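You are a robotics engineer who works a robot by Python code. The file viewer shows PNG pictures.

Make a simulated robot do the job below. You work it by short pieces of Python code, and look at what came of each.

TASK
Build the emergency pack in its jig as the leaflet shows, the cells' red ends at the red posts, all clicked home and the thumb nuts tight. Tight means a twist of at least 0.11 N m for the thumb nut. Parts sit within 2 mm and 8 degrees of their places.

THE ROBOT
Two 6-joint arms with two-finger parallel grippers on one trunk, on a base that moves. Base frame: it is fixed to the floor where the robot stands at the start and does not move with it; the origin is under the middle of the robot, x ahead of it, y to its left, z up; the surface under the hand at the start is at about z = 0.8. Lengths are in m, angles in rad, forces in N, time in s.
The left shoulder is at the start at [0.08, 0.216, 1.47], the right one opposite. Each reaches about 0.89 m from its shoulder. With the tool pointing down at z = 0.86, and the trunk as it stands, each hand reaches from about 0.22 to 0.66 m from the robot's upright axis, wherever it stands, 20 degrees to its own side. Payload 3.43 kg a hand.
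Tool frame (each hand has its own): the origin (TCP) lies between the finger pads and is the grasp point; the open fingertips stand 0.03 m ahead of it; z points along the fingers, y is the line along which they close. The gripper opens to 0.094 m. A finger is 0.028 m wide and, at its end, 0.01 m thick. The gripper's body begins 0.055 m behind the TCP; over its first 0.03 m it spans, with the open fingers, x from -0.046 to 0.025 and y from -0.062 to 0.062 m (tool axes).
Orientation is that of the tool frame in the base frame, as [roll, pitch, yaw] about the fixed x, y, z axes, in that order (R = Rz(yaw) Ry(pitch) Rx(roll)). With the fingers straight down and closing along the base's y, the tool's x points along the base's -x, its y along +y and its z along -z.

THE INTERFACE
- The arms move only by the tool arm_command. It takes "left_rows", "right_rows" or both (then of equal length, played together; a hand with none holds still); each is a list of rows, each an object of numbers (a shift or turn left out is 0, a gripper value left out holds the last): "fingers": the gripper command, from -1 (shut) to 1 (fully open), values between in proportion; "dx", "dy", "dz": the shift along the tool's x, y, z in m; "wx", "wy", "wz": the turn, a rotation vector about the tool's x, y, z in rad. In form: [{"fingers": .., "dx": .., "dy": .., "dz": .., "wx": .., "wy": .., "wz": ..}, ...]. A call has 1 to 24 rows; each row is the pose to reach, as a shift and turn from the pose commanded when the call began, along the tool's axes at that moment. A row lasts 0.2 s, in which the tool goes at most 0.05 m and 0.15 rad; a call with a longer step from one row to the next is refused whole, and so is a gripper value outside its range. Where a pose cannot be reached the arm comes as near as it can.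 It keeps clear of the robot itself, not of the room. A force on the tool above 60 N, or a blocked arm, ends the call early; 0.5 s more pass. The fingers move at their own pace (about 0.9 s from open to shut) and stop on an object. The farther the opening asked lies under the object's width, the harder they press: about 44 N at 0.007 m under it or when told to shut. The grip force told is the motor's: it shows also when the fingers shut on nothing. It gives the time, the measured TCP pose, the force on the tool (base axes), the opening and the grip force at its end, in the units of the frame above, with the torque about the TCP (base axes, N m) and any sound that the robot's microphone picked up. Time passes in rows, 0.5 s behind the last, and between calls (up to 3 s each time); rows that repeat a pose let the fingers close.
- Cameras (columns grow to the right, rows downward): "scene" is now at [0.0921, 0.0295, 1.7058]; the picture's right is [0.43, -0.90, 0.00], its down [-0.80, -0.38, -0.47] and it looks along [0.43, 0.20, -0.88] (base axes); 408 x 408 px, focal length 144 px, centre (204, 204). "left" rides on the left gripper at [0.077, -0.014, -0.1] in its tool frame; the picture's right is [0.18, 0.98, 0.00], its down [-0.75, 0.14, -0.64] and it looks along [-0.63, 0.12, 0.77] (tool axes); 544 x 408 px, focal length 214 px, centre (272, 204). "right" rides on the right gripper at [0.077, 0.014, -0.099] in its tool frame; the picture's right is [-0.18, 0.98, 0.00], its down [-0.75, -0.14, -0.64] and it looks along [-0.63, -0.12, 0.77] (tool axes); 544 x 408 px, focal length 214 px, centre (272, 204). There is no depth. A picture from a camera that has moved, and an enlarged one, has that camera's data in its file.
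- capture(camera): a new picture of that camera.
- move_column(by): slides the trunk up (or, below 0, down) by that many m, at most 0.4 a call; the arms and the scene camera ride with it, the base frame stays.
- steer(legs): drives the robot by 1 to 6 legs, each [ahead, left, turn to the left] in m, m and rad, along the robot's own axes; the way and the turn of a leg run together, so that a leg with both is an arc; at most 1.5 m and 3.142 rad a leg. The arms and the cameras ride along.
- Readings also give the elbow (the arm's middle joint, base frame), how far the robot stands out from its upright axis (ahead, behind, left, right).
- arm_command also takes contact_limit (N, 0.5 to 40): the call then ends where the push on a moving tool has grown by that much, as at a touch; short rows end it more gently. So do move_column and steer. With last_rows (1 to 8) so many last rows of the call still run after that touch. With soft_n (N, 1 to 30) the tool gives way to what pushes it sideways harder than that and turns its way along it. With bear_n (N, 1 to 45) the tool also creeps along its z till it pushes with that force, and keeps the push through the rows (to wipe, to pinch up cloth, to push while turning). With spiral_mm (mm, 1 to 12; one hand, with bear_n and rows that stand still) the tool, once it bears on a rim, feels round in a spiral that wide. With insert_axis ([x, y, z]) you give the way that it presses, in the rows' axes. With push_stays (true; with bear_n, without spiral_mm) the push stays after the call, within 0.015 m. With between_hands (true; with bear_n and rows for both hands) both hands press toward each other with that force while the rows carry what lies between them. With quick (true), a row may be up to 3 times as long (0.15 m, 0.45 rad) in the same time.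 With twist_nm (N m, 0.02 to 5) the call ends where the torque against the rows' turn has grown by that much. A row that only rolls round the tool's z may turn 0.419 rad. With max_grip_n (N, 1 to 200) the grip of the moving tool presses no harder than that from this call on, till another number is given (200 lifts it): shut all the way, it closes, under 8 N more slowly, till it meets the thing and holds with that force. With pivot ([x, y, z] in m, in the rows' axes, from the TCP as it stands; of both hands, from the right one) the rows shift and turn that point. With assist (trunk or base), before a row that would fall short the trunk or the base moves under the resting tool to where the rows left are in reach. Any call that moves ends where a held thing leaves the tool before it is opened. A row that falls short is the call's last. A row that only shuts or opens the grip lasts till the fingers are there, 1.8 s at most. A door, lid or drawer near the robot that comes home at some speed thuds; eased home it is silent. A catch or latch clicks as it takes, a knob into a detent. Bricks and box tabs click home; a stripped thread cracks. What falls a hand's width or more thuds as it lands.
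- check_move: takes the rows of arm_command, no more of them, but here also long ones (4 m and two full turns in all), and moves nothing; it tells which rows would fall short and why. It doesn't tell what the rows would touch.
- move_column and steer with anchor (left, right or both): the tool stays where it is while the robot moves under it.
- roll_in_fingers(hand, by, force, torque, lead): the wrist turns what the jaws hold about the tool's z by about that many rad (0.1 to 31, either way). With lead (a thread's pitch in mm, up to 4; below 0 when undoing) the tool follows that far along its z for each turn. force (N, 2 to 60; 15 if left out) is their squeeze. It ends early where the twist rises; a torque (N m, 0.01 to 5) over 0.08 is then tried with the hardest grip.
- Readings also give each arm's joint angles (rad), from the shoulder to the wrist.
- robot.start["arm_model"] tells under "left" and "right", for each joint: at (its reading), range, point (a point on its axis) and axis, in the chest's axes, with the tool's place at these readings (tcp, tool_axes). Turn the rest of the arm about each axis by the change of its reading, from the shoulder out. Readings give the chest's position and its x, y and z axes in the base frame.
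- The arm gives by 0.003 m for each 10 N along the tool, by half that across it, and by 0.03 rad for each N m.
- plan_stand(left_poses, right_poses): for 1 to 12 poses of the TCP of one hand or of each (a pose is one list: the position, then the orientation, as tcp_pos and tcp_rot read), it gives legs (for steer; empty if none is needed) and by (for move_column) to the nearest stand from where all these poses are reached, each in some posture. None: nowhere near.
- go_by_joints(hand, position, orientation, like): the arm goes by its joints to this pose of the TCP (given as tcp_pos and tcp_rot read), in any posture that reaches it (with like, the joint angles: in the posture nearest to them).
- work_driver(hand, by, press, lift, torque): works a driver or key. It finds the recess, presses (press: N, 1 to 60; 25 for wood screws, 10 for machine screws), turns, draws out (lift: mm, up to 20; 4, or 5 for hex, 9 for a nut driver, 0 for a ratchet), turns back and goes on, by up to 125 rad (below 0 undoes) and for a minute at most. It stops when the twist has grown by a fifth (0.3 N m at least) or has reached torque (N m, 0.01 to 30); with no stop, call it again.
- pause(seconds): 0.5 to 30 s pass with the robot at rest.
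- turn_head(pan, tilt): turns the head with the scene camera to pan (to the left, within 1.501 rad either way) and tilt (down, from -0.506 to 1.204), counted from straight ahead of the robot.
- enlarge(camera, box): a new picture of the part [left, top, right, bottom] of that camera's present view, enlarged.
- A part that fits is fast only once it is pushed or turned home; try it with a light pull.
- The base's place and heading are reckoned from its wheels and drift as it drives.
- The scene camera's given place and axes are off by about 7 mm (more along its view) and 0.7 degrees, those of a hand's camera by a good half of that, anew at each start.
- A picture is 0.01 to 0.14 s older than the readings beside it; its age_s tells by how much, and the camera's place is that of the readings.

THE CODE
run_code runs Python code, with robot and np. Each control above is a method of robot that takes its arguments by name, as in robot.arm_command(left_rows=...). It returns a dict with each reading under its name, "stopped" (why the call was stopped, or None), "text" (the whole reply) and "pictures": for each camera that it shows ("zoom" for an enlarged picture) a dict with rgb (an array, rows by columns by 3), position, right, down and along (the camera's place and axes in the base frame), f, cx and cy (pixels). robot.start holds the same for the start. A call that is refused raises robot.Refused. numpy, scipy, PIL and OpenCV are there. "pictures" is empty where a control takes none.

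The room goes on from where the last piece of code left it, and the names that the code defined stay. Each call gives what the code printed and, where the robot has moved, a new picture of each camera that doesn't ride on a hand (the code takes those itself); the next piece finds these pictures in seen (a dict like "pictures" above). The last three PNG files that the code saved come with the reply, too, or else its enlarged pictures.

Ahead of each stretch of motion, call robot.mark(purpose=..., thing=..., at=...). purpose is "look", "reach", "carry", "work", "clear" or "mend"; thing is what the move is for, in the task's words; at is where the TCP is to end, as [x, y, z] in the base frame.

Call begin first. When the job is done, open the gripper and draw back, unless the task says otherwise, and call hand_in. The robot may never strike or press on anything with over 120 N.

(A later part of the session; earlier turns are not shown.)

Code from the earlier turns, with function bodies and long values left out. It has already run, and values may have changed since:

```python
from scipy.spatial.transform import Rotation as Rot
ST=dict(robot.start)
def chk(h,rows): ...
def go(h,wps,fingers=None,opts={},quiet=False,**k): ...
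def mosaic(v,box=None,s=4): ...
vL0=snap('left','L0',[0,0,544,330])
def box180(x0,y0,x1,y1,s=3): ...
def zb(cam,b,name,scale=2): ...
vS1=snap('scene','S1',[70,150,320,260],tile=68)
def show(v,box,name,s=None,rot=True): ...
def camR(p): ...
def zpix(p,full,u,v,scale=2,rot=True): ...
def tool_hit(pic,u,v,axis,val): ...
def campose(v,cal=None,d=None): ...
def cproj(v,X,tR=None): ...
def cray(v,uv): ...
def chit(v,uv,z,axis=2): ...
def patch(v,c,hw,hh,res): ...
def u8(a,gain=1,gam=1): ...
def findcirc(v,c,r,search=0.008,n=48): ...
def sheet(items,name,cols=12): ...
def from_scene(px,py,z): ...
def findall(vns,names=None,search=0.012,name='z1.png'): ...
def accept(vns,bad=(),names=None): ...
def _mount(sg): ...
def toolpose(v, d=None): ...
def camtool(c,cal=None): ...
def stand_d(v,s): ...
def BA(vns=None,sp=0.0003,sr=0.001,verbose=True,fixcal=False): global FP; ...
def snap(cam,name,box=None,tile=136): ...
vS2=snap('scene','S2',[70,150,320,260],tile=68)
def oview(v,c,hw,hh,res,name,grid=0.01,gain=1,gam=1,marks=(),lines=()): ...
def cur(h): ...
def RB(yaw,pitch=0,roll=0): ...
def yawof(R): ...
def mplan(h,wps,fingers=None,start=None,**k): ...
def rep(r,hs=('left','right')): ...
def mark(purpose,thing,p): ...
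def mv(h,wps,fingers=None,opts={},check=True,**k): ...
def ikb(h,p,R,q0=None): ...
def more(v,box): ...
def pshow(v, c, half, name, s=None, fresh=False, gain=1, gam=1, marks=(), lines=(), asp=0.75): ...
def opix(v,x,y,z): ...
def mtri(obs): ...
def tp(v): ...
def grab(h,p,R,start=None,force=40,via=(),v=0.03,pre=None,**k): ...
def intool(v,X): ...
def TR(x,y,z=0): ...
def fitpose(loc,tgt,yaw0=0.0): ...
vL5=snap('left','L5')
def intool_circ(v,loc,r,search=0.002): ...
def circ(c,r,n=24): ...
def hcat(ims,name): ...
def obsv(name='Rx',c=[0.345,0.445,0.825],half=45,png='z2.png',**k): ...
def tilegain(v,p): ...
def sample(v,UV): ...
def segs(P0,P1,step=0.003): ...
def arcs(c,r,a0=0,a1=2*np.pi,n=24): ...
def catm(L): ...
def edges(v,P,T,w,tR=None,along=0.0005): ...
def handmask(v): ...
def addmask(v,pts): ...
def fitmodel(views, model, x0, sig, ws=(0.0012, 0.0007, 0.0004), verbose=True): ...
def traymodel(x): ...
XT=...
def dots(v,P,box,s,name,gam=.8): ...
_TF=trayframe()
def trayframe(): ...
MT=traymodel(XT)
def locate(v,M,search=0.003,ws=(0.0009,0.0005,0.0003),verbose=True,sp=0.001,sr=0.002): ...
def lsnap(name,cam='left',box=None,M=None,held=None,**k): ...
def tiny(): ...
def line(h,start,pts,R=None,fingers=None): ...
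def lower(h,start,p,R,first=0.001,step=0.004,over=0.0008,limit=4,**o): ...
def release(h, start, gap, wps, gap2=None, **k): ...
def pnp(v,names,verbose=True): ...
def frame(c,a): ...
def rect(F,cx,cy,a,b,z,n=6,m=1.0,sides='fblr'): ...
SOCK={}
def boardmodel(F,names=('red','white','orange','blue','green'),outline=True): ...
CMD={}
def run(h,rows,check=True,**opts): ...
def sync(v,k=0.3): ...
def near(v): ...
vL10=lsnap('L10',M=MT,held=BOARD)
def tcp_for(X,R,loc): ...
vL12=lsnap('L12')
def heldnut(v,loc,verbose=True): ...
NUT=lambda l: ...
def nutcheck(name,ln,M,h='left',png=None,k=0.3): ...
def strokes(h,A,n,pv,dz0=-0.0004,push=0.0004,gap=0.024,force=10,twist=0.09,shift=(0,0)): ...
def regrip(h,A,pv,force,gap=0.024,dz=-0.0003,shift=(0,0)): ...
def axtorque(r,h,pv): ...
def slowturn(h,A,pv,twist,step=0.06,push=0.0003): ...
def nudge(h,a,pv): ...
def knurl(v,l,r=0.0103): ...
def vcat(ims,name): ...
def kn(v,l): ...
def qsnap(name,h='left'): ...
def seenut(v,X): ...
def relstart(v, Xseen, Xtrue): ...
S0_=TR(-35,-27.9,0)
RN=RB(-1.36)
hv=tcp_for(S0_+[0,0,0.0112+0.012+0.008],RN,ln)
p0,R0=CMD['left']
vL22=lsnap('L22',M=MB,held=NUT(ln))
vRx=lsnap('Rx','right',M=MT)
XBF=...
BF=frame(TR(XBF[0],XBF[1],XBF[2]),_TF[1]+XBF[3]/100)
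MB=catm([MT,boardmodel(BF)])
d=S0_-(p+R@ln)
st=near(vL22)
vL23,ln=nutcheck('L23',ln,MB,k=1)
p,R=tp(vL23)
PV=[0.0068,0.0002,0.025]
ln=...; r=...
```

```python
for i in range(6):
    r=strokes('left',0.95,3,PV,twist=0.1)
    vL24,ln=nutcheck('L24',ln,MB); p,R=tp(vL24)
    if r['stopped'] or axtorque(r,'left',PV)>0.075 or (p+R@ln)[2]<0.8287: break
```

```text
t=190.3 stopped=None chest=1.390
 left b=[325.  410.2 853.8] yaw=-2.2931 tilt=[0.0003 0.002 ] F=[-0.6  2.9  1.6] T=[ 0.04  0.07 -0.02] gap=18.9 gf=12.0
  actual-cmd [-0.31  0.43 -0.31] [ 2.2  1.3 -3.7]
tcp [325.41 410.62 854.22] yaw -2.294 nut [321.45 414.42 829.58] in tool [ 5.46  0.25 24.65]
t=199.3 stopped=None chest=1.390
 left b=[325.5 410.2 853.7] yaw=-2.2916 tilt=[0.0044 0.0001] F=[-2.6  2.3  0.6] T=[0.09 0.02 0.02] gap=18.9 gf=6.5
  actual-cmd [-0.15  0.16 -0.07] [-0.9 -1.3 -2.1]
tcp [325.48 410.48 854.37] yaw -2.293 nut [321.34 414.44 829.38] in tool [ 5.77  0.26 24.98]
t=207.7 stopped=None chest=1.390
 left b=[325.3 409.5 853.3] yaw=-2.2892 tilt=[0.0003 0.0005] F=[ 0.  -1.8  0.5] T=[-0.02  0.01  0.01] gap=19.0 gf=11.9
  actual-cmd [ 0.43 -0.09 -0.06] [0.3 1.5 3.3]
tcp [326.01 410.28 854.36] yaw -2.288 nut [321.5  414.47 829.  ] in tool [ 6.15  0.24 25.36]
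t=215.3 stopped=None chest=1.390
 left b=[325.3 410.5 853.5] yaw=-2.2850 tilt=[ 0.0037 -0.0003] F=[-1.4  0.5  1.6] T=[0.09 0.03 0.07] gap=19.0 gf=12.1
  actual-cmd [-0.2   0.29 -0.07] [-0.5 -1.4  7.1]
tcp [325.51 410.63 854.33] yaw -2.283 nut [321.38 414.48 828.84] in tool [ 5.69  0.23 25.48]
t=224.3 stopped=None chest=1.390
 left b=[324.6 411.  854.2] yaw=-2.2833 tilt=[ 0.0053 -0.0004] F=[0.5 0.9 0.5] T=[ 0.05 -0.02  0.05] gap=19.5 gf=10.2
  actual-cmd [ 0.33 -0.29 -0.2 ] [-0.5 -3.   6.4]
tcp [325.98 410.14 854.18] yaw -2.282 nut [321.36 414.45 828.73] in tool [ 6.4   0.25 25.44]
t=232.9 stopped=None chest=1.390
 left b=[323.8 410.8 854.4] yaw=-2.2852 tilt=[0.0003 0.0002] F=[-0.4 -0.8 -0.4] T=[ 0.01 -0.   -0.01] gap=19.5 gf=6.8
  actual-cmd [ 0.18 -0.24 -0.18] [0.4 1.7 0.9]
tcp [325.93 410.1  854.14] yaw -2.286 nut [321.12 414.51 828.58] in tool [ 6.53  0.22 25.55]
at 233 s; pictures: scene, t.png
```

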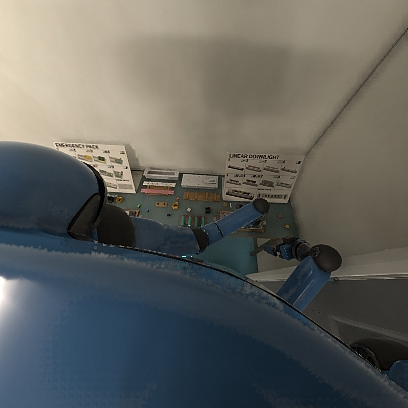

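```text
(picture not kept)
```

```python
PV=[0.0065,0.0002,0.025]
r=regrip('left',0.93,PV,35,dz=-0.0005)
ve=qsnap('Le'); l,_=heldnut(ve,ln); ims=[kn(ve,l)]
r=slowturn('left',0.5,PV,0.24,step=0.06,push=0)
vf=qsnap('Lf'); l,_=heldnut(vf,ln); ims+=[kn(vf,l)]; vcat(ims,'z1.png')
```

```text
t=235.1 stopped=None chest=1.390
 left b=[326.2 415.6 853.8] yaw=-1.3557 tilt=[-0.0007  0.0009] F=[-0.2 -0.5 -0.4] T=[0.01 0.06 0.01] gap=18.5 gf=32.8
fit [5.803, 0.195, 25.818, -0.121, 0.382] [('Le', 56, '0.02')]
t=238.0 stopped=None chest=1.390
 left b=[326.2 411.9 855.7] yaw=-1.8513 tilt=[0.0014 0.0028] F=[-0.8  3.   0.2] T=[ 0.03 -0.01  0.15] gap=18.5 gf=32.6
  torque about the axis 0.167
fit [5.941, 0.101, 25.66, -0.912, 0.194] [('Lf', 56, '0.03')]
at 238 s; pictures: scene, z1.png
```

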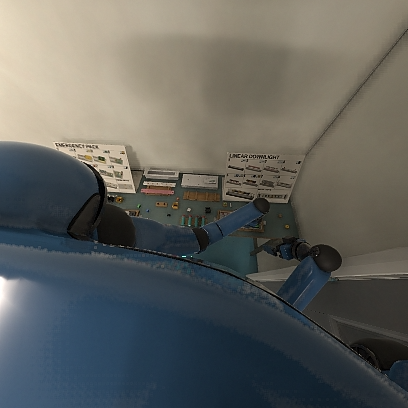

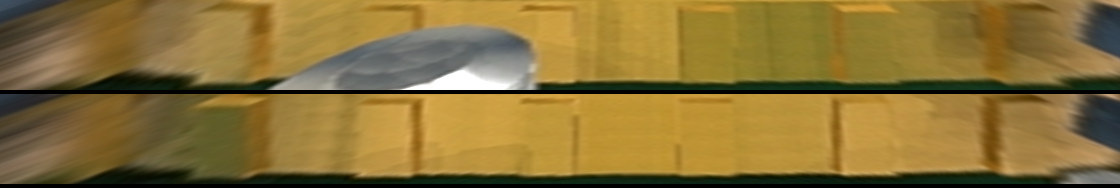

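```python
T,r=nudge('left',0.05,PV)
vL25=lsnap('L25',M=MB,held=NUT(ln)); sync(vL25,0.5)
X=chit(vL12,(544-432/2,408-763/2),0.820); print(X)
_=oview(vL12,[-0.260,0.405,0.820],0.02,0.02,0.00006,'z1.png',grid=0.005,gain=1.6)
a=oview(vL0,[-0.022,0.487,0.820],0.02,0.02,0.0001,None,grid=0.005,gain=1.3)
b=oview(vS2,[-0.022,0.487,0.820],0.02,0.02,0.0001,None,grid=0.005,gain=1.3)
c=oview(vL5,[-0.022,0.487,0.820],0.02,0.02,0.0001,None,grid=0.005,gain=1.3)
hcat([a,b,c],'z2.png')
vRx=lsnap('Rx','right',M=MB)
a=pshow(vRx,cproj(vRx,[-0.022,0.487,0.812]),12,None,s=20,fresh=True,gam=.8)
b=pshow(vRx,cproj(vRx,[-0.26,0.405,0.812]),12,None,s=20,fresh=True,gam=.8)
hcat([a.img,b.img],'z3.png')
```

```text
t=239.0 stopped=None chest=1.390
 left b=[325.6 413.2 854.6] yaw=-1.9088 tilt=[0.0012 0.0017] F=[-0.5 -0.1  0.7] T=[0.03 0.04 0.06] gap=18.5 gf=32.4
  torque about the axis 0.058 q7 -0.908
locate L25 [ 1.6 -0.6  0.3 -1.3  2.8  0.3] n 263/315 med 0.08 in.15 0.58 tcp [326.93 412.57 854.63] yaw -1.9085 tilt [-0.0016  0.0004]
  actual-cmd [-0.17  0.22 -0.13] [ 2.   2.  -2.2]
[-0.26035048  0.40852708  0.82      ]
z1.png L12 x0=-280.0 y0=425.0 mm, 0.060 mm/px, z=820.0 cam [-237.6  391.6  967.3]
locate Rx [ 1.4 -0.5  0.2 -1.2 -1.   0.9] n 505/544 med 0.16 in.15 0.44 tcp [410.17 264.51 990.49] yaw 0.4010 tilt [-0.1613  0.3712]
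at 239 s; pictures: scene, z1.png, z2.png, z3.png
```

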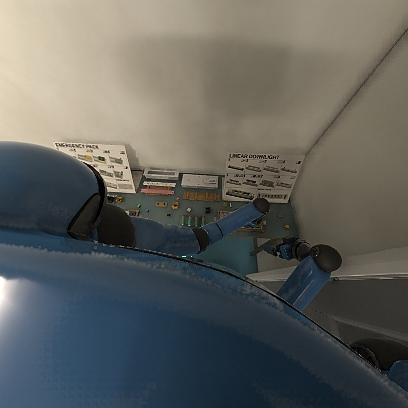

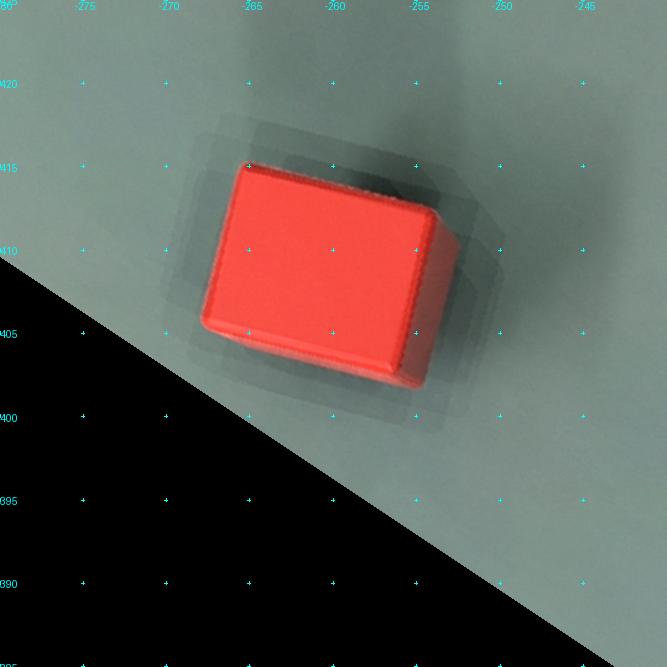

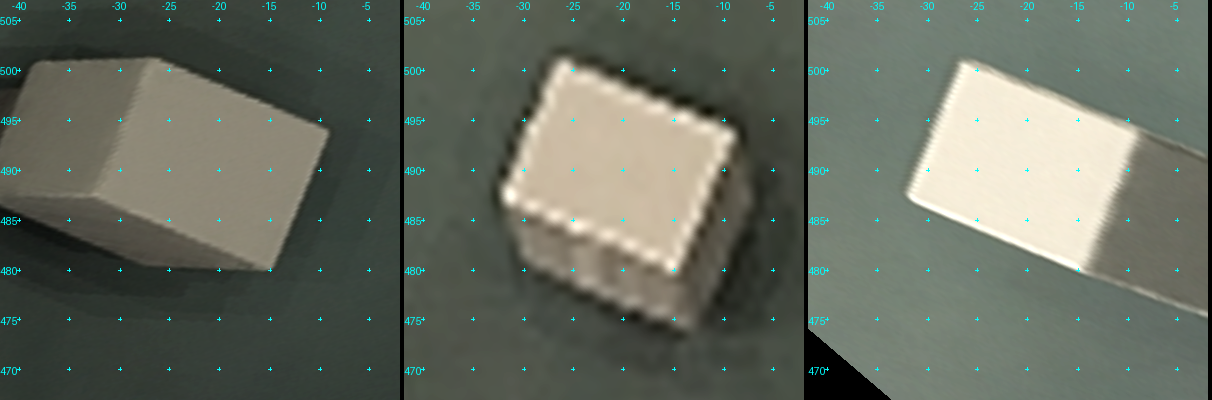

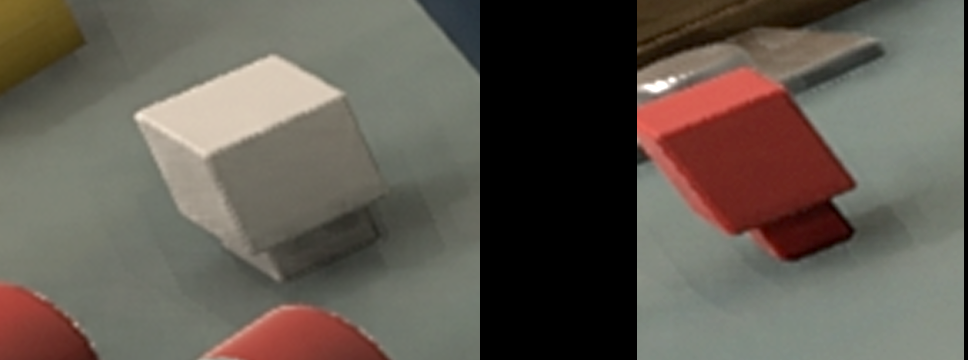

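```python
q0=ST['left_joint angles'][6]
r=slowturn('left',0.25,PV,0.13,step=0.05,push=0)
print(ST['left_joint angles'][6]-q0); tiny()
```

```text
t=241.1 stopped=None chest=1.390
 left b=[326.7 409.9 853.9] yaw=-2.1545 tilt=[-0.0037  0.0029] F=[-0.5  3.3 -0.2] T=[0.09 0.01 0.14] gap=18.5 gf=32.5
  torque about the axis 0.156
-0.24199999999999988
at 241 s; pictures: scene, t.png
```

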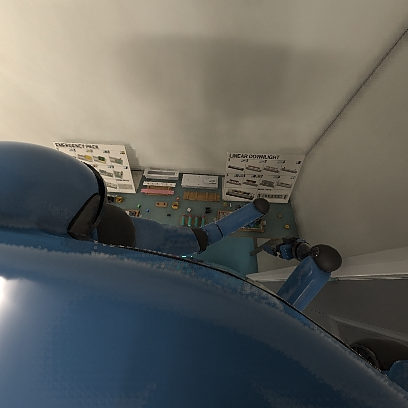

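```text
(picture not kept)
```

```python
vg=qsnap('Lg'); l,_=heldnut(vg,ln); ims+=[kn(vg,l)]; vcat(ims,'z1.png')
vRx=lsnap('Rx','right',M=MT); vL25=lsnap('L25',M=MT,held=NUT(ln)); sync(vL25,0.5)
XBF=fitmodel([vL25,vRx],lambda x:boardmodel(frame(TR(x[0],x[1],x[2]),_TF[1]+x[3]/100)),XBF,[1,1,1,1],ws=(.0008,.0005,.0003))
BF=frame(TR(XBF[0],XBF[1],XBF[2]),_TF[1]+XBF[3]/100); MB=catm([MT,boardmodel(BF)])
def topmodel(x,n=8,m=1.0): return rect(frame(np.array([x[0],x[1],x[2]])/1000,x[3]/100),0,0,x[4],x[5],0,n=n,m=m)
PART={}
PART['red']=fitmodel([vL12,vS2,vS1,vRx],topmodel,[-260.7,408.9,820,-24,6,5],[1,1,1,3,.5,.5],ws=(.0008,.0005,.0003))
PART['white']=fitmodel([vL0,vL5,vS2,vL10],topmodel,[-20.6,490.5,820,-39,9.5,7.5],[1,1,1,3,.5,.5],ws=(.0008,.0005,.0003))
def boxlines(F,a,b,z0,z1):
    c=[(-a,-b),(a,-b),(a,b),(-a,b),(-a,-b)]
    return [[F(x,y,z) for x,y in c] for z in (z0,z1)]
ii=[]
for n,fa_,fb_ in (('white',7.3,5.3),('red',3.9,2.9)):
    x=PART[n]; F=frame(x[:3]/1000,x[3]/100)
    ii.append(pshow(vRx,cproj(vRx,F(0,0,-9)),12,None,s=22,fresh=True,gam=.8,lines=boxlines(F,x[4],x[5],0,-13)+boxlines(F,fa_,fb_,-19,-19)).img)
hcat(ii,'z2.png')
```

```text
fit [5.974, 0.109, 25.753, -0.897, -0.275] [('Lg', 55, '0.03')]
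locate Rx [ 1.4 -0.8  1.9 -4.  -1.   1.1] n 340/360 med 0.14 in.15 0.51 tcp [410.1  264.35 991.82] yaw 0.4008 tilt [-0.1614  0.3682]
locate L25 [-0.7  1.4  0.7 -2.7 -0.8  1.9] n 238/244 med 0.12 in.15 0.56 tcp [326.19 411.15 854.77] yaw -2.1525 tilt [-0.0028  0.0002]
  actual-cmd [-0.06  0.11  0.07] [0.8 2.2 4.8]
fit [-0.653, -0.486, 2.55, -0.805] [('L25', 73, '0.09'), ('Rx', 170, '0.19')]
fit [-260.864, 408.843, 820.244, -23.978, 5.981, 5.146] [('L12', 32, '0.03'), ('S2', 32, '0.30'), ('S1', 32, '0.24'), ('Rx', 21, '0.27')]
fit [-20.717, 490.628, 819.808, -39.335, 9.782, 7.729] [('L0', 32, '0.05'), ('L5', 32, '0.05'), ('S2', 32, '0.07')]
at 241 s; pictures: z1.png, z2.png
```

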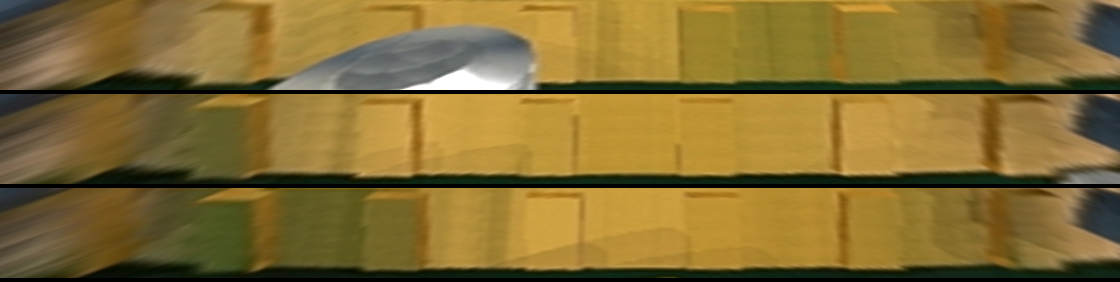

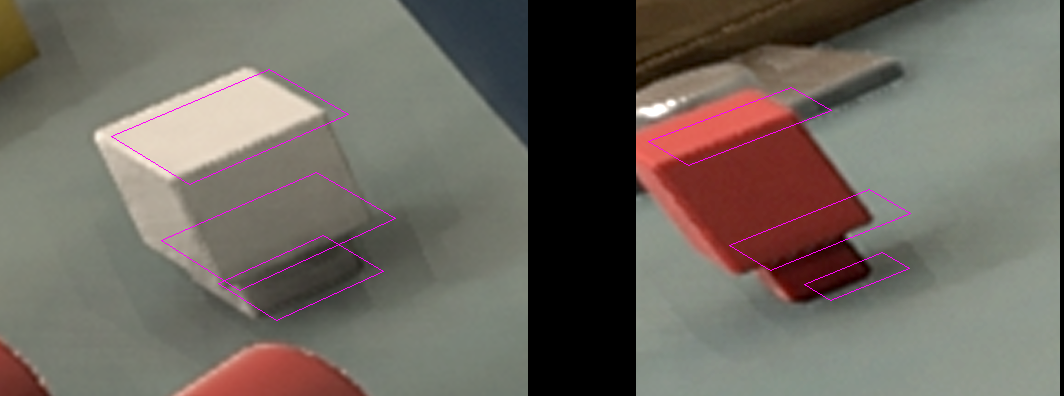

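```python
JF=frame(_TF[0],_TF[1]); _TF0=_TF
def jigmodel(F=JF):
    yf,yb,xl,xr,zr,tw,jf,jb,jl,jr,zj=XT; L=[]
    for y in (jf,jb): L.append(segs(F(-193,y,zj),F(65,y,zj),.004))
    for xx in (jl,jr): L.append(segs(F(xx,-56.2,zj),F(xx,56.2,zj),.0025))
    return catm(L)
def rimmodel(F):
    yf,yb,xl,xr,zr,tw,jf,jb,jl,jr,zj=XT; L=[]
    for y in (yf,yf+tw,yb,yb-tw): L.append(segs(F(-180,y,zr),F(55,y,zr),.004))
    for xx in (xl,xl+tw): L.append(segs(F(xx,-42.5,zr),F(xx,42.5,zr),.003))
    for xx in (xr,xr-tw):
        for a,b in ((-43,-28),(-12,12),(28,43)): L.append(segs(F(xx,a,zr),F(xx,b,zr),.0026))
    return catm(L)
MJ=jigmodel(); XTR=np.zeros(3)
def mkTF(x): return frame(JF(x[0],x[1],0),_TF0[1]+x[2]/100)
def refit(views,board=True):
    global XTR,XBF,TR,BF,MT,MB,MTB,AT,AB
    for it in range(2):
        for v in views: locate(v,MJ if it==0 else MB,verbose=it==1,search=0.003 if it==0 else 0.001)
        XTR=fitmodel(views,lambda x:rimmodel(mkTF(x)),XTR,[1,1,1],ws=(.0012,.0006,.0003),verbose=it==1)
        TR=mkTF(XTR); AT=_TF0[1]+XTR[2]/100
        if board: XBF=fitmodel(views,lambda x:boardmodel(frame(TR(x[0],x[1],x[2]),AT+x[3]/100)),XBF,[1,1,.3,1],ws=(.001,.0005,.0003),verbose=it==1)
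        AB=AT+XBF[3]/100; BF=frame(TR(*XBF[:3]),AB)
        MT=catm([MJ,rimmodel(TR)]); MB=catm([MT,boardmodel(BF)]) if board else MT
vRx=lsnap('Rx','right'); vL25=lsnap('L25',held=NUT(ln))
XBF=np.array([-0.3,0,2.5,-0.3])
refit([vRx]); locate(vL25,MB)
dots(vRx,MB[0],[215,115,345,190],9,'z1.png')
```

```text
locate Rx [ 0.  -0.2 -0.1  0.6 -0.1  0.1] n 506/550 med 0.09 in.15 0.61 tcp [410.23 265.29 989.37] yaw 0.4010 tilt [-0.161   0.3722]
fit [0.48, -0.387, 0.055] [('Rx', 201, '0.08')]
fit [-0.549, -0.611, 2.305, -0.278] [('Rx', 160, '0.09')]
locate L25 [-0.4  0.9  0.6 -1.9 -0.4  2.2] n 315/336 med 0.06 in.15 0.83 tcp [326.44 410.75 854.66] yaw -2.1523 tilt [-0.0032  0.001 ]
at 241 s; pictures: z1.png
```

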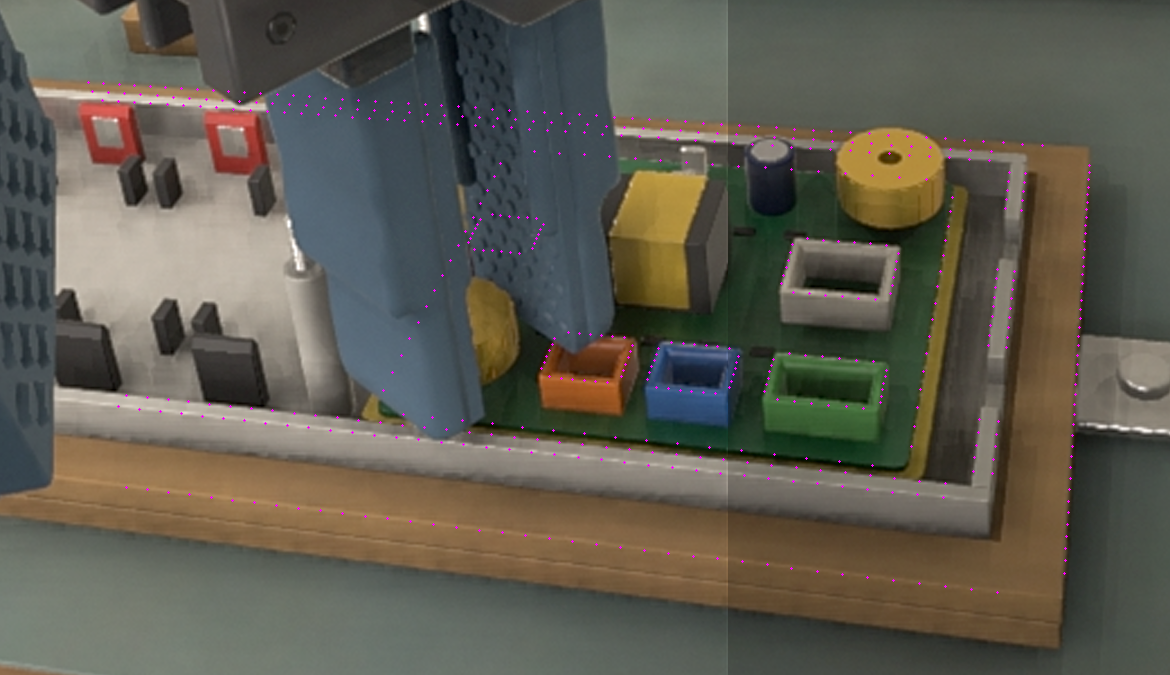

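```python
def partpose(n,dyaw,e,depth):
    x=PART[n]; R=RB(x[3]/100+dyaw); return tcp_for(x[:3]/1000,R,[e,0,0.030-depth]),R
gP,RP=partpose('red',-np.pi/2,0.0025,0.009)
mark('reach','red part',gP)
sync(vL25,0.5); p0,R0=CMD['left']
r=release('left',(p0,R0),0.0235,[(p0+[0,0,0.065],R0),(gP+[0.03,0,0.075],RP),(gP+[0,0,0.028],RP)],blend=0.022,v=0.047)
vL26=lsnap('L26')
def seepart(v,n,png='z1.png',search=0.004):
    x0=PART[n].copy(); M=topmodel(x0,n=12); d=v['d'].copy()
    locate(v,M,search=search,sr=0.0003,ws=(.0006,.0004),verbose=False); sh=(v['d']-d)[:3]; v['d']=d
    x1=x0.copy(); x1[:3]-=sh*1000
    x=fitmodel([v],lambda y:topmodel(np.r_[y,x0[4:]],n=12),x1[:4],[1,1,1,3],ws=(.0005,.0003))
    x=np.r_[x,x0[4:]]; print('seen - mapped',np.round(x-x0,2)[:4])
    if png: pshow(v,cproj(v,x[:3]/1000),45,png,s=9,marks=topmodel(x)[0],gam=.8)
    return x
x=seepart(vL26,'red')
vRx=lsnap('Rx','right'); refit([vRx])
```

```text
actual-cmd [ 0.22 -0.34 -0.07] [1.2 1.5 2.7]
t=245.3 stopped=None chest=1.390
 left b=[-258.5  411.7  868.2] yaw=-1.8166 tilt=[0.008  0.0023] F=[-0.4  0.3 -0.2] T=[ 0.01 -0.   -0.03] gap=24.0 gf=0.1
fit [-259.744, 407.688, 820.309, -23.794] [('L26', 36, '0.02')]
seen - mapped [ 1.12 -1.15  0.07  0.18]
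locate Rx [ 0.1 -0.1 -0.1  0.4  0.2  0.2] n 529/549 med 0.06 in.15 0.75 tcp [410.11 264.85 989.54] yaw 0.4002 tilt [-0.1607  0.3727]
fit [0.49, -0.479, 0.005] [('Rx', 209, '0.06')]
fit [-0.555, -0.653, 2.275, -0.313] [('Rx', 169, '0.07')]
at 245 s; pictures: scene, z1.png
```

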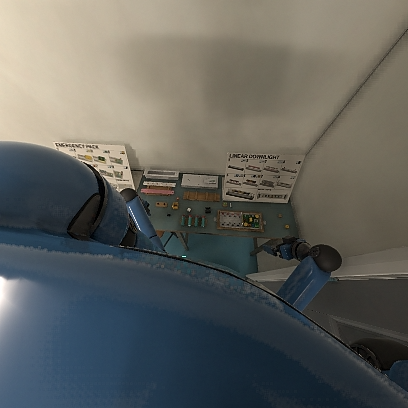

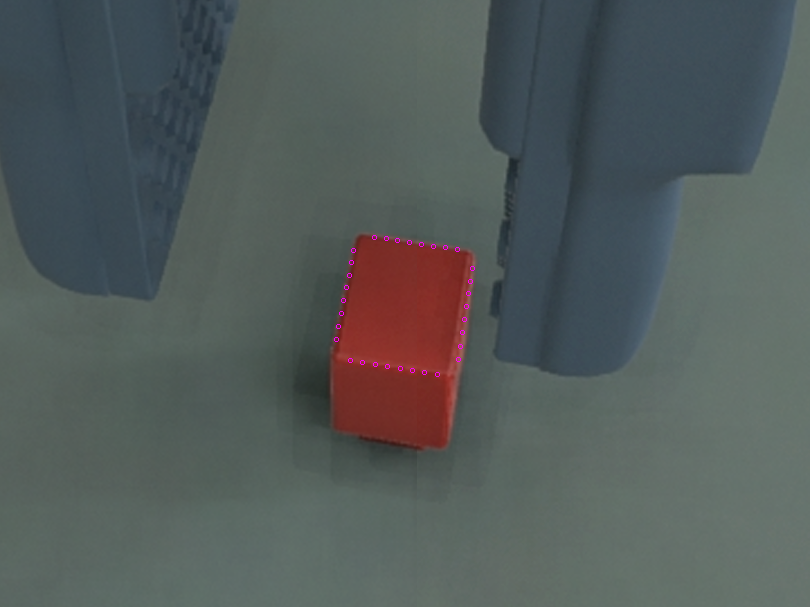

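```python
def pickpart(v,n,x,dyaw,e,depth,force=44):
    h=v['cam']; R=RB(x[3]/100+dyaw); p=tcp_for(x[:3]/1000,R,[e,0,0.030-depth])
    r=grab(h,p,R,start=near(v),force=force,v=0.015); return r
def heldpart(v,n,dyaw,loc,png='z1.png',verbose=True):
    p,R=tp(v); x0=PART[n]; m=v.pop('mask',None)
    a,b=(x0[4],x0[5]) if abs(np.sin(dyaw))>.5 else (x0[5],x0[4])   # half sizes along tool x, y
    def model(y):
        Rz=Rot.from_rotvec([0,0,y[3]/100]).as_matrix(); F=lambda u,w,z=0:p+R@(np.array(y[:3])+Rz@np.array([u,w,z]))/1000
        return catm([rect(F,0,0,a,b,0,n=12,m=1.5,sides='lr'),rect(F,0,0,a,b,0,n=10,m=1.2,sides='fb')])
    l=np.array(loc)*1000; best=None
    for dx in (-1.2,0,1.2):
        y=fitmodel([v],model,[l[0]+dx,0.15,l[2],0],[1.5,.3,.4,.5],ws=(.0008,.0004,.0003),verbose=False)
        P,T=model(y); e=edges(v,P,T,.0003); r=np.abs(((cproj(v,P)-e[0])*e[1]).sum(1)/e[2]); sc=((r<.00012)&e[3]).sum()
        if best is None or sc>best[0]: best=(sc,y)
    y=best[1]
    if m is not None: v['mask']=m
    if verbose: print('held',np.round(y,2),best[0])
    if png: pshow(v,cproj(v,p+R@(y[:3]/1000+[0,0,.004])),36,png,s=11,marks=model(y)[0],gam=.8)
    return y[:3]/1000
r=pickpart(vL26,'red',x,-np.pi/2,0.0025,0.009)
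vL27=qsnap('L27'); lp=heldpart(vL27,'red',-np.pi/2,[.0025,0,.021])
```

```text
t=247.0 stopped=None chest=1.390
 left b=[-257.1  409.1  840.5] yaw=-1.8160 tilt=[0.0067 0.0026] F=[ 0.6 -0.6 -0.2] T=[-0.02  0.01  0.01] gap=9.0 gf=44.1
held [ 2.19 -0.04 20.73 -0.17] 29
at 247 s; pictures: scene, z1.png
```

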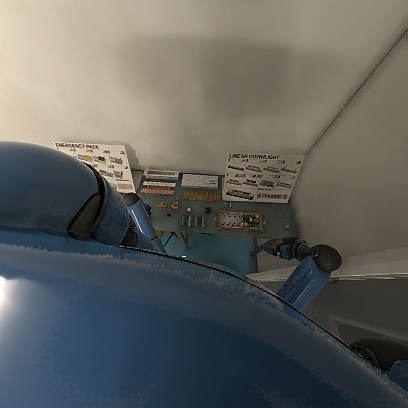

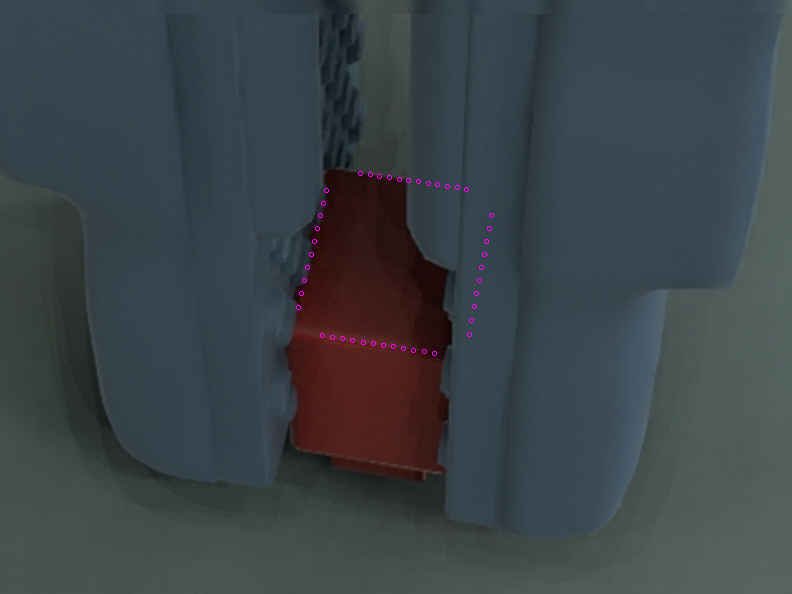

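```python
HP=0.019
def sockpose(n,dyaw,loc,up):
    s=SOCK[n]; R=RB(AB+dyaw); return tcp_for(BF(s[0],s[1],7)+[0,0,HP+up],R,loc),R
def BOX(l,a,b,hh=0.02): return [l+[x,y,z] for x in(-a,a) for y in(-b,b) for z in (0,hh)]
def carry(h,wp_end,R,lift=0.07,drop=0.05,mid=(),**k):
    p0,R0=CMD[h]; hv=np.array(wp_end)
    return mv(h,[(p0+[0,0,lift],R0)]+list(mid)+[(hv+[0,0,drop],R),(hv,R)],start=CMD[h],blend=0.02,v=0.047,**k)
def aim(name,n,dyaw,lp,png='z1.png',h='left'):
    v=lsnap(name,h,M=MB,held=BOX(lp,.011,.011)); sync(v)
    l=heldpart(v,n,dyaw,lp,png=None); p,R=tp(v); s=SOCK[n]
    foot=p+R@(l+[0,0,HP]); d=BF(s[0],s[1],7)-foot
    print('foot to socket',np.round(d*1000,2),'yaw err %.4f'%(yawof(R)-dyaw-AB))
    pshow(v,cproj(v,foot),45,png,s=10,fresh=True,gam=.8,marks=rect(BF,*s)[0])
    return v,l,d
hv,RP=sockpose('red',-np.pi/2,lp,0.005)
mark('carry','red part',hv-[0,0,.011])
r=carry('left',hv,RP,lift=0.075)
vL28,lp,d=aim('L28','red',-np.pi/2,lp)
def side(c,half=20,png='z2.png',**k):
    v=lsnap('Rx','right',box=[0,0,0,0]); return v,pshow(v,cproj(v,c),half,png,fresh=True,gam=.8,**k)
_=side(BF(-35,3,14))
```

```text
t=250.9 stopped=None chest=1.390
 left b=[322.7 444.8 867.1] yaw=-1.5826 tilt=[0.0069 0.0004] F=[ 0.1 -0.4  0.4] T=[0.04 0.03 0.01] gap=9.0 gf=44.0
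locate L28 [ 0.6 -1.1  1.1  0.6  0.6  0.9] n 285/301 med 0.05 in.15 0.82 tcp [323.21 443.89 868.21] yaw -1.5817 tilt [0.0063 0.001 ]
  actual-cmd [ 0.5  -0.83 -0.05] [ 1.  -6.3 -4.9]
held [ 2.66 -0.12 20.27  0.14] 27
foot to socket [-0.29  0.86 -5.39] yaw err -0.0049
at 251 s; pictures: scene, z1.png, z2.png
```

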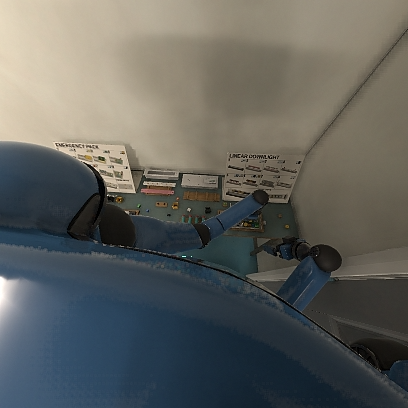

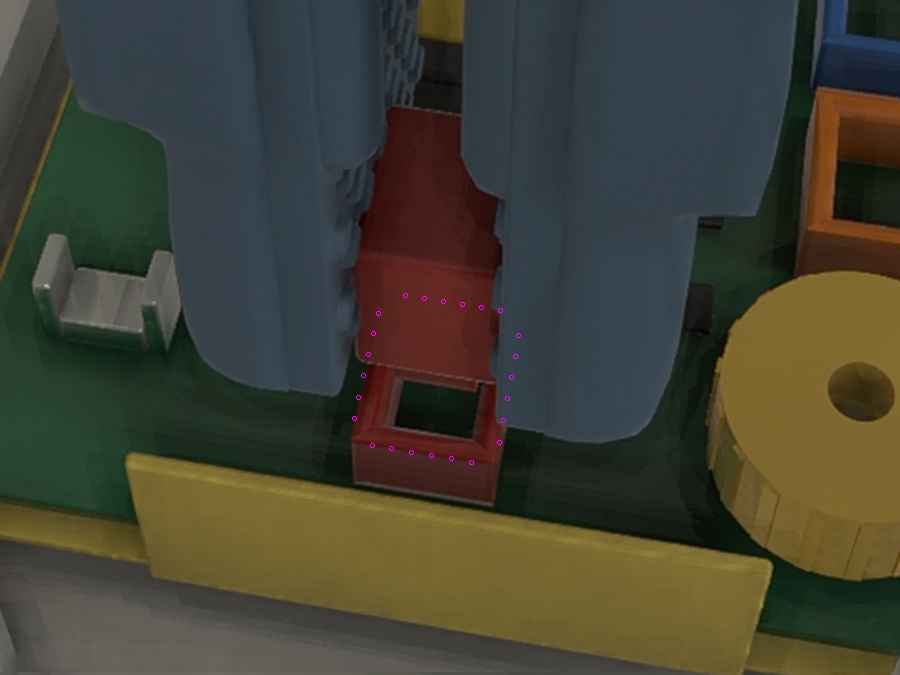

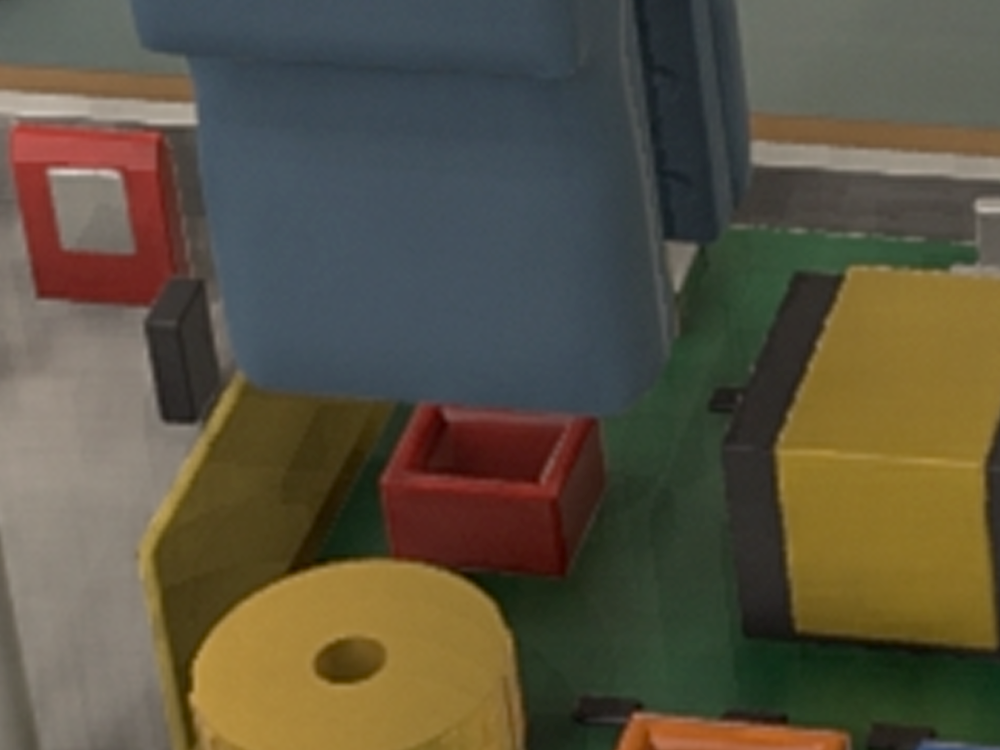

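```python
def insert(v,d,travel,limit,step=0.0015,first=0.001):
    h=v['cam']; st=near(v); p=st[0]+[d[0],d[1],0]
    zs=np.linspace(first,travel,min(24,int(np.ceil((travel-first)/step))+1))
    return run(h,line(h,st,[p-[0,0,z] for z in zs]),contact_limit=limit)
def seated(name,n,dyaw,lp,h='left',png=None):
    v=lsnap(name,h,M=MB,held=BOX(lp,.011,.011),verbose=False); sync(v,1)
    l=heldpart(v,n,dyaw,lp,png=png); p,R=tp(v); s=SOCK[n]
    print('top over board',np.round((p+R@l-BF(s[0],s[1],0))*1000,2),'by grip',np.round((p+R@lp-BF(s[0],s[1],0))*1000,2))
    if not png: tiny()
    return v
lp=np.array([.0024,0,.0205])
mark('work','red part',hv-[0,0,.011])
r=insert(vL28,[-0.0005,0.0008],0.0155,8)
vL29=seated('L29','red',-np.pi/2,lp,png='z1.png')
```

```text
t=253.9 stopped=stopped in row 11 (left hand): the force on the tool changed by as much as was asked; the commanded pose now lies on the row's line, as far along as the tool got chest=1.390
 left b=[321.8 445.6 856.2] yaw=-1.5798 tilt=[0.0059 0.0018] F=[1.2 0.2 1.1] T=[-0.01  0.03  0.  ] gap=9.0 gf=43.7
  >> heard: snap | stopped in row 11 (left hand): the force on the tool changed by as much as was asked; the commanded pose now lies on the row's line, as far along as the tool got
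  (CMD reset)
  actual-cmd [ 2.45 -1.34 -0.16] [ 6.1 -0.4 -2.1]
held [ 1.72  0.3  20.98 -0.09] 28
top over board [ 2.11  0.06 18.51] by grip [ 1.43 -0.24 18.98]
at 254 s; pictures: scene, z1.png
```

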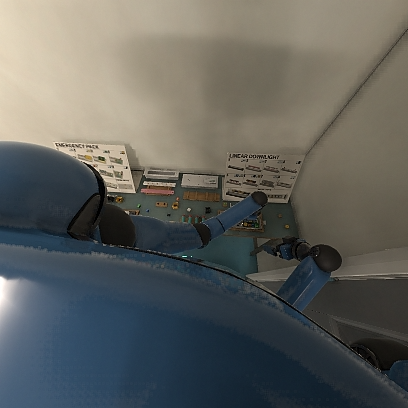

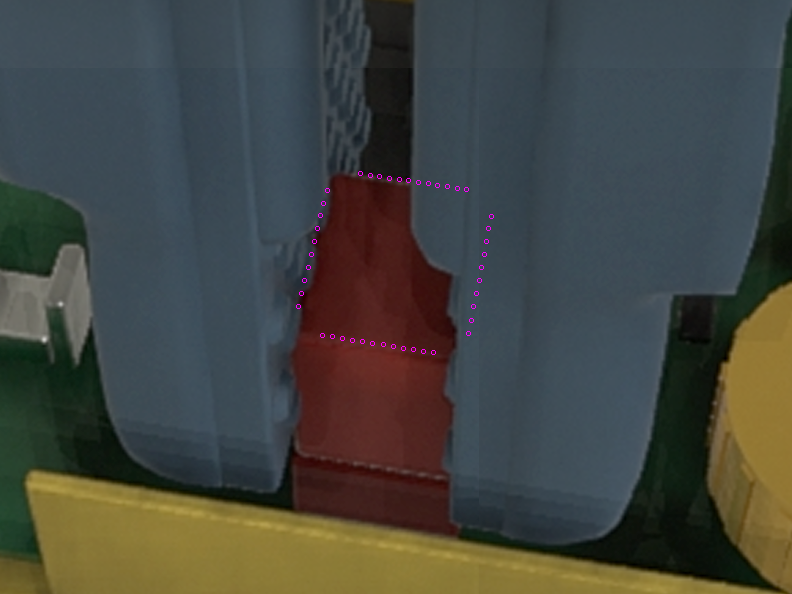

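```python
CMD['left']=(np.array([0.3228,0.4447,0.8562]),RB(AB-np.pi/2))
gP,RP=partpose('white',0,0.0,0.009)
mark('reach','white relay',gP)
p0,R0=CMD['left']
r=release('left',(p0,R0),0.0135,[(p0+[0,0,0.06],R0),(gP+[0.03,0,0.07],RP),(gP+[0,0,0.028],RP)],gap2=0.031,blend=0.022,v=0.047)
vL30=lsnap('L30'); x=seepart(vL30,'white')
_=side(BF(-35,3,12),half=16)
```

```text
t=258.0 stopped=None chest=1.390
 left b=[-21.6 492.2 866.2] yaw=-0.3987 tilt=[ 0.0053 -0.0002] F=[-0.8  0.3 -0.6] T=[ 0.05 -0.01 -0.03] gap=30.9 gf=0.0
fit [-19.761, 489.527, 819.872, -39.274] [('L30', 48, '0.02')]
seen - mapped [ 0.96 -1.1   0.06  0.06]
at 258 s; pictures: scene, z1.png, z2.png
```

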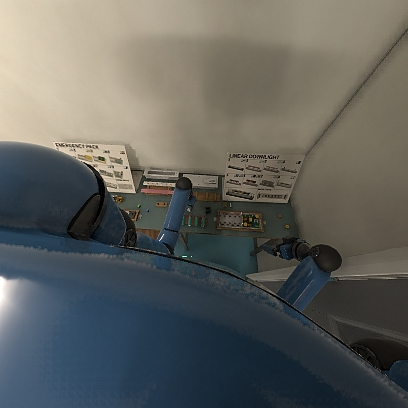

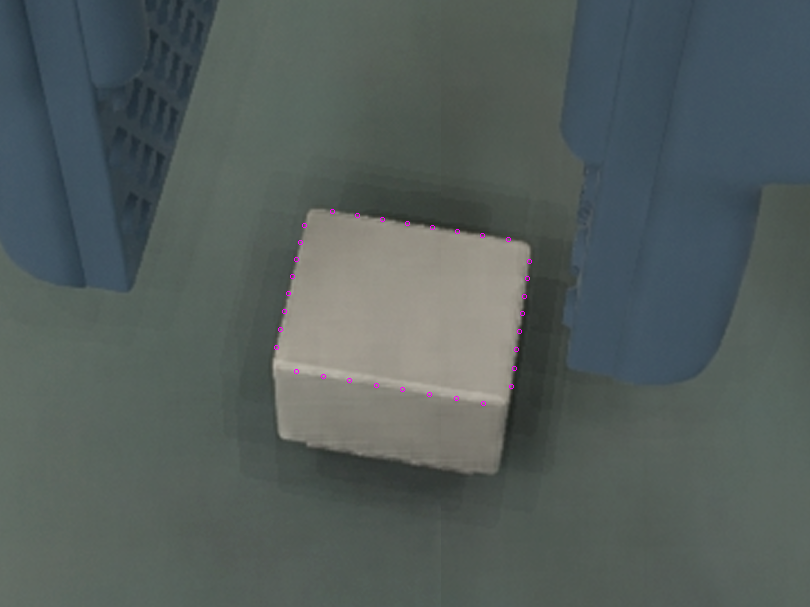

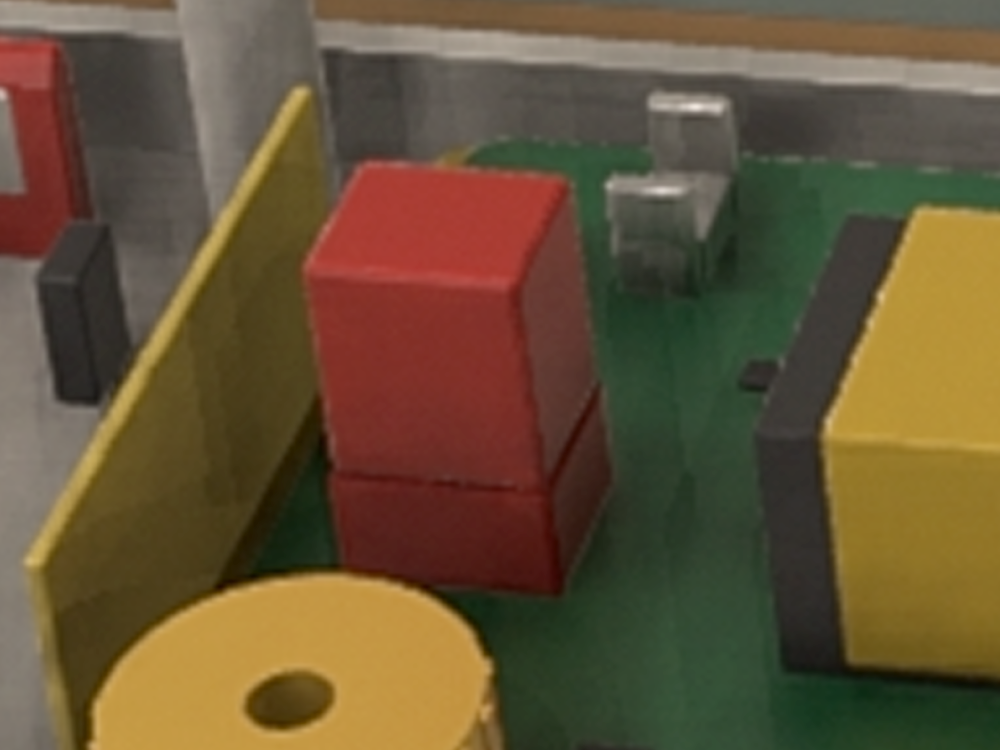

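```python
r=pickpart(vL30,'white',x,0,0.0,0.009)
vL31=qsnap('L31'); lp=heldpart(vL31,'white',0,[0,0,.021],png='z3.png')
assert 0.016<ST['left_finger_gap']<0.02
hv,RP=sockpose('white',0,lp,0.005)
mark('carry','white relay',hv-[0,0,.012])
r=carry('left',hv,RP,lift=0.075)
vL32,lp2,d=aim('L32','white',0,lp)
_=side(BF(30,1,14))
```

```text
t=259.7 stopped=None chest=1.390
 left b=[-19.6 490.6 841.8] yaw=-0.4005 tilt=[0.0032 0.0022] F=[0.5 0.9 0.9] T=[-0.03 -0.04  0.  ] gap=18.4 gf=43.8
held [ 1.05  0.54 21.41 -0.76] 31
t=262.8 stopped=None chest=1.390
 left b=[384.9 444.2 869.4] yaw=-0.0132 tilt=[ 0.0034 -0.0029] F=[ 0.4  0.4 -0.9] T=[0.04 0.01 0.  ] gap=18.4 gf=44.0
locate L32 [ 2.  -1.1 -0.5  3.1 -0.8 -1.1] n 524/571 med 0.05 in.15 0.77 tcp [387.02 443.46 869.2 ] yaw -0.0143 tilt [0.0042 0.0002]
  actual-cmd [0.82 0.18 0.27] [ 0.2 -4.2 -8.4]
held [ 0.22  0.23 22.42  0.08] 28
foot to socket [-1.3  -1.02 -4.26] yaw err -0.0084
at 263 s; pictures: scene, z3.png, z1.png, z2.png
```

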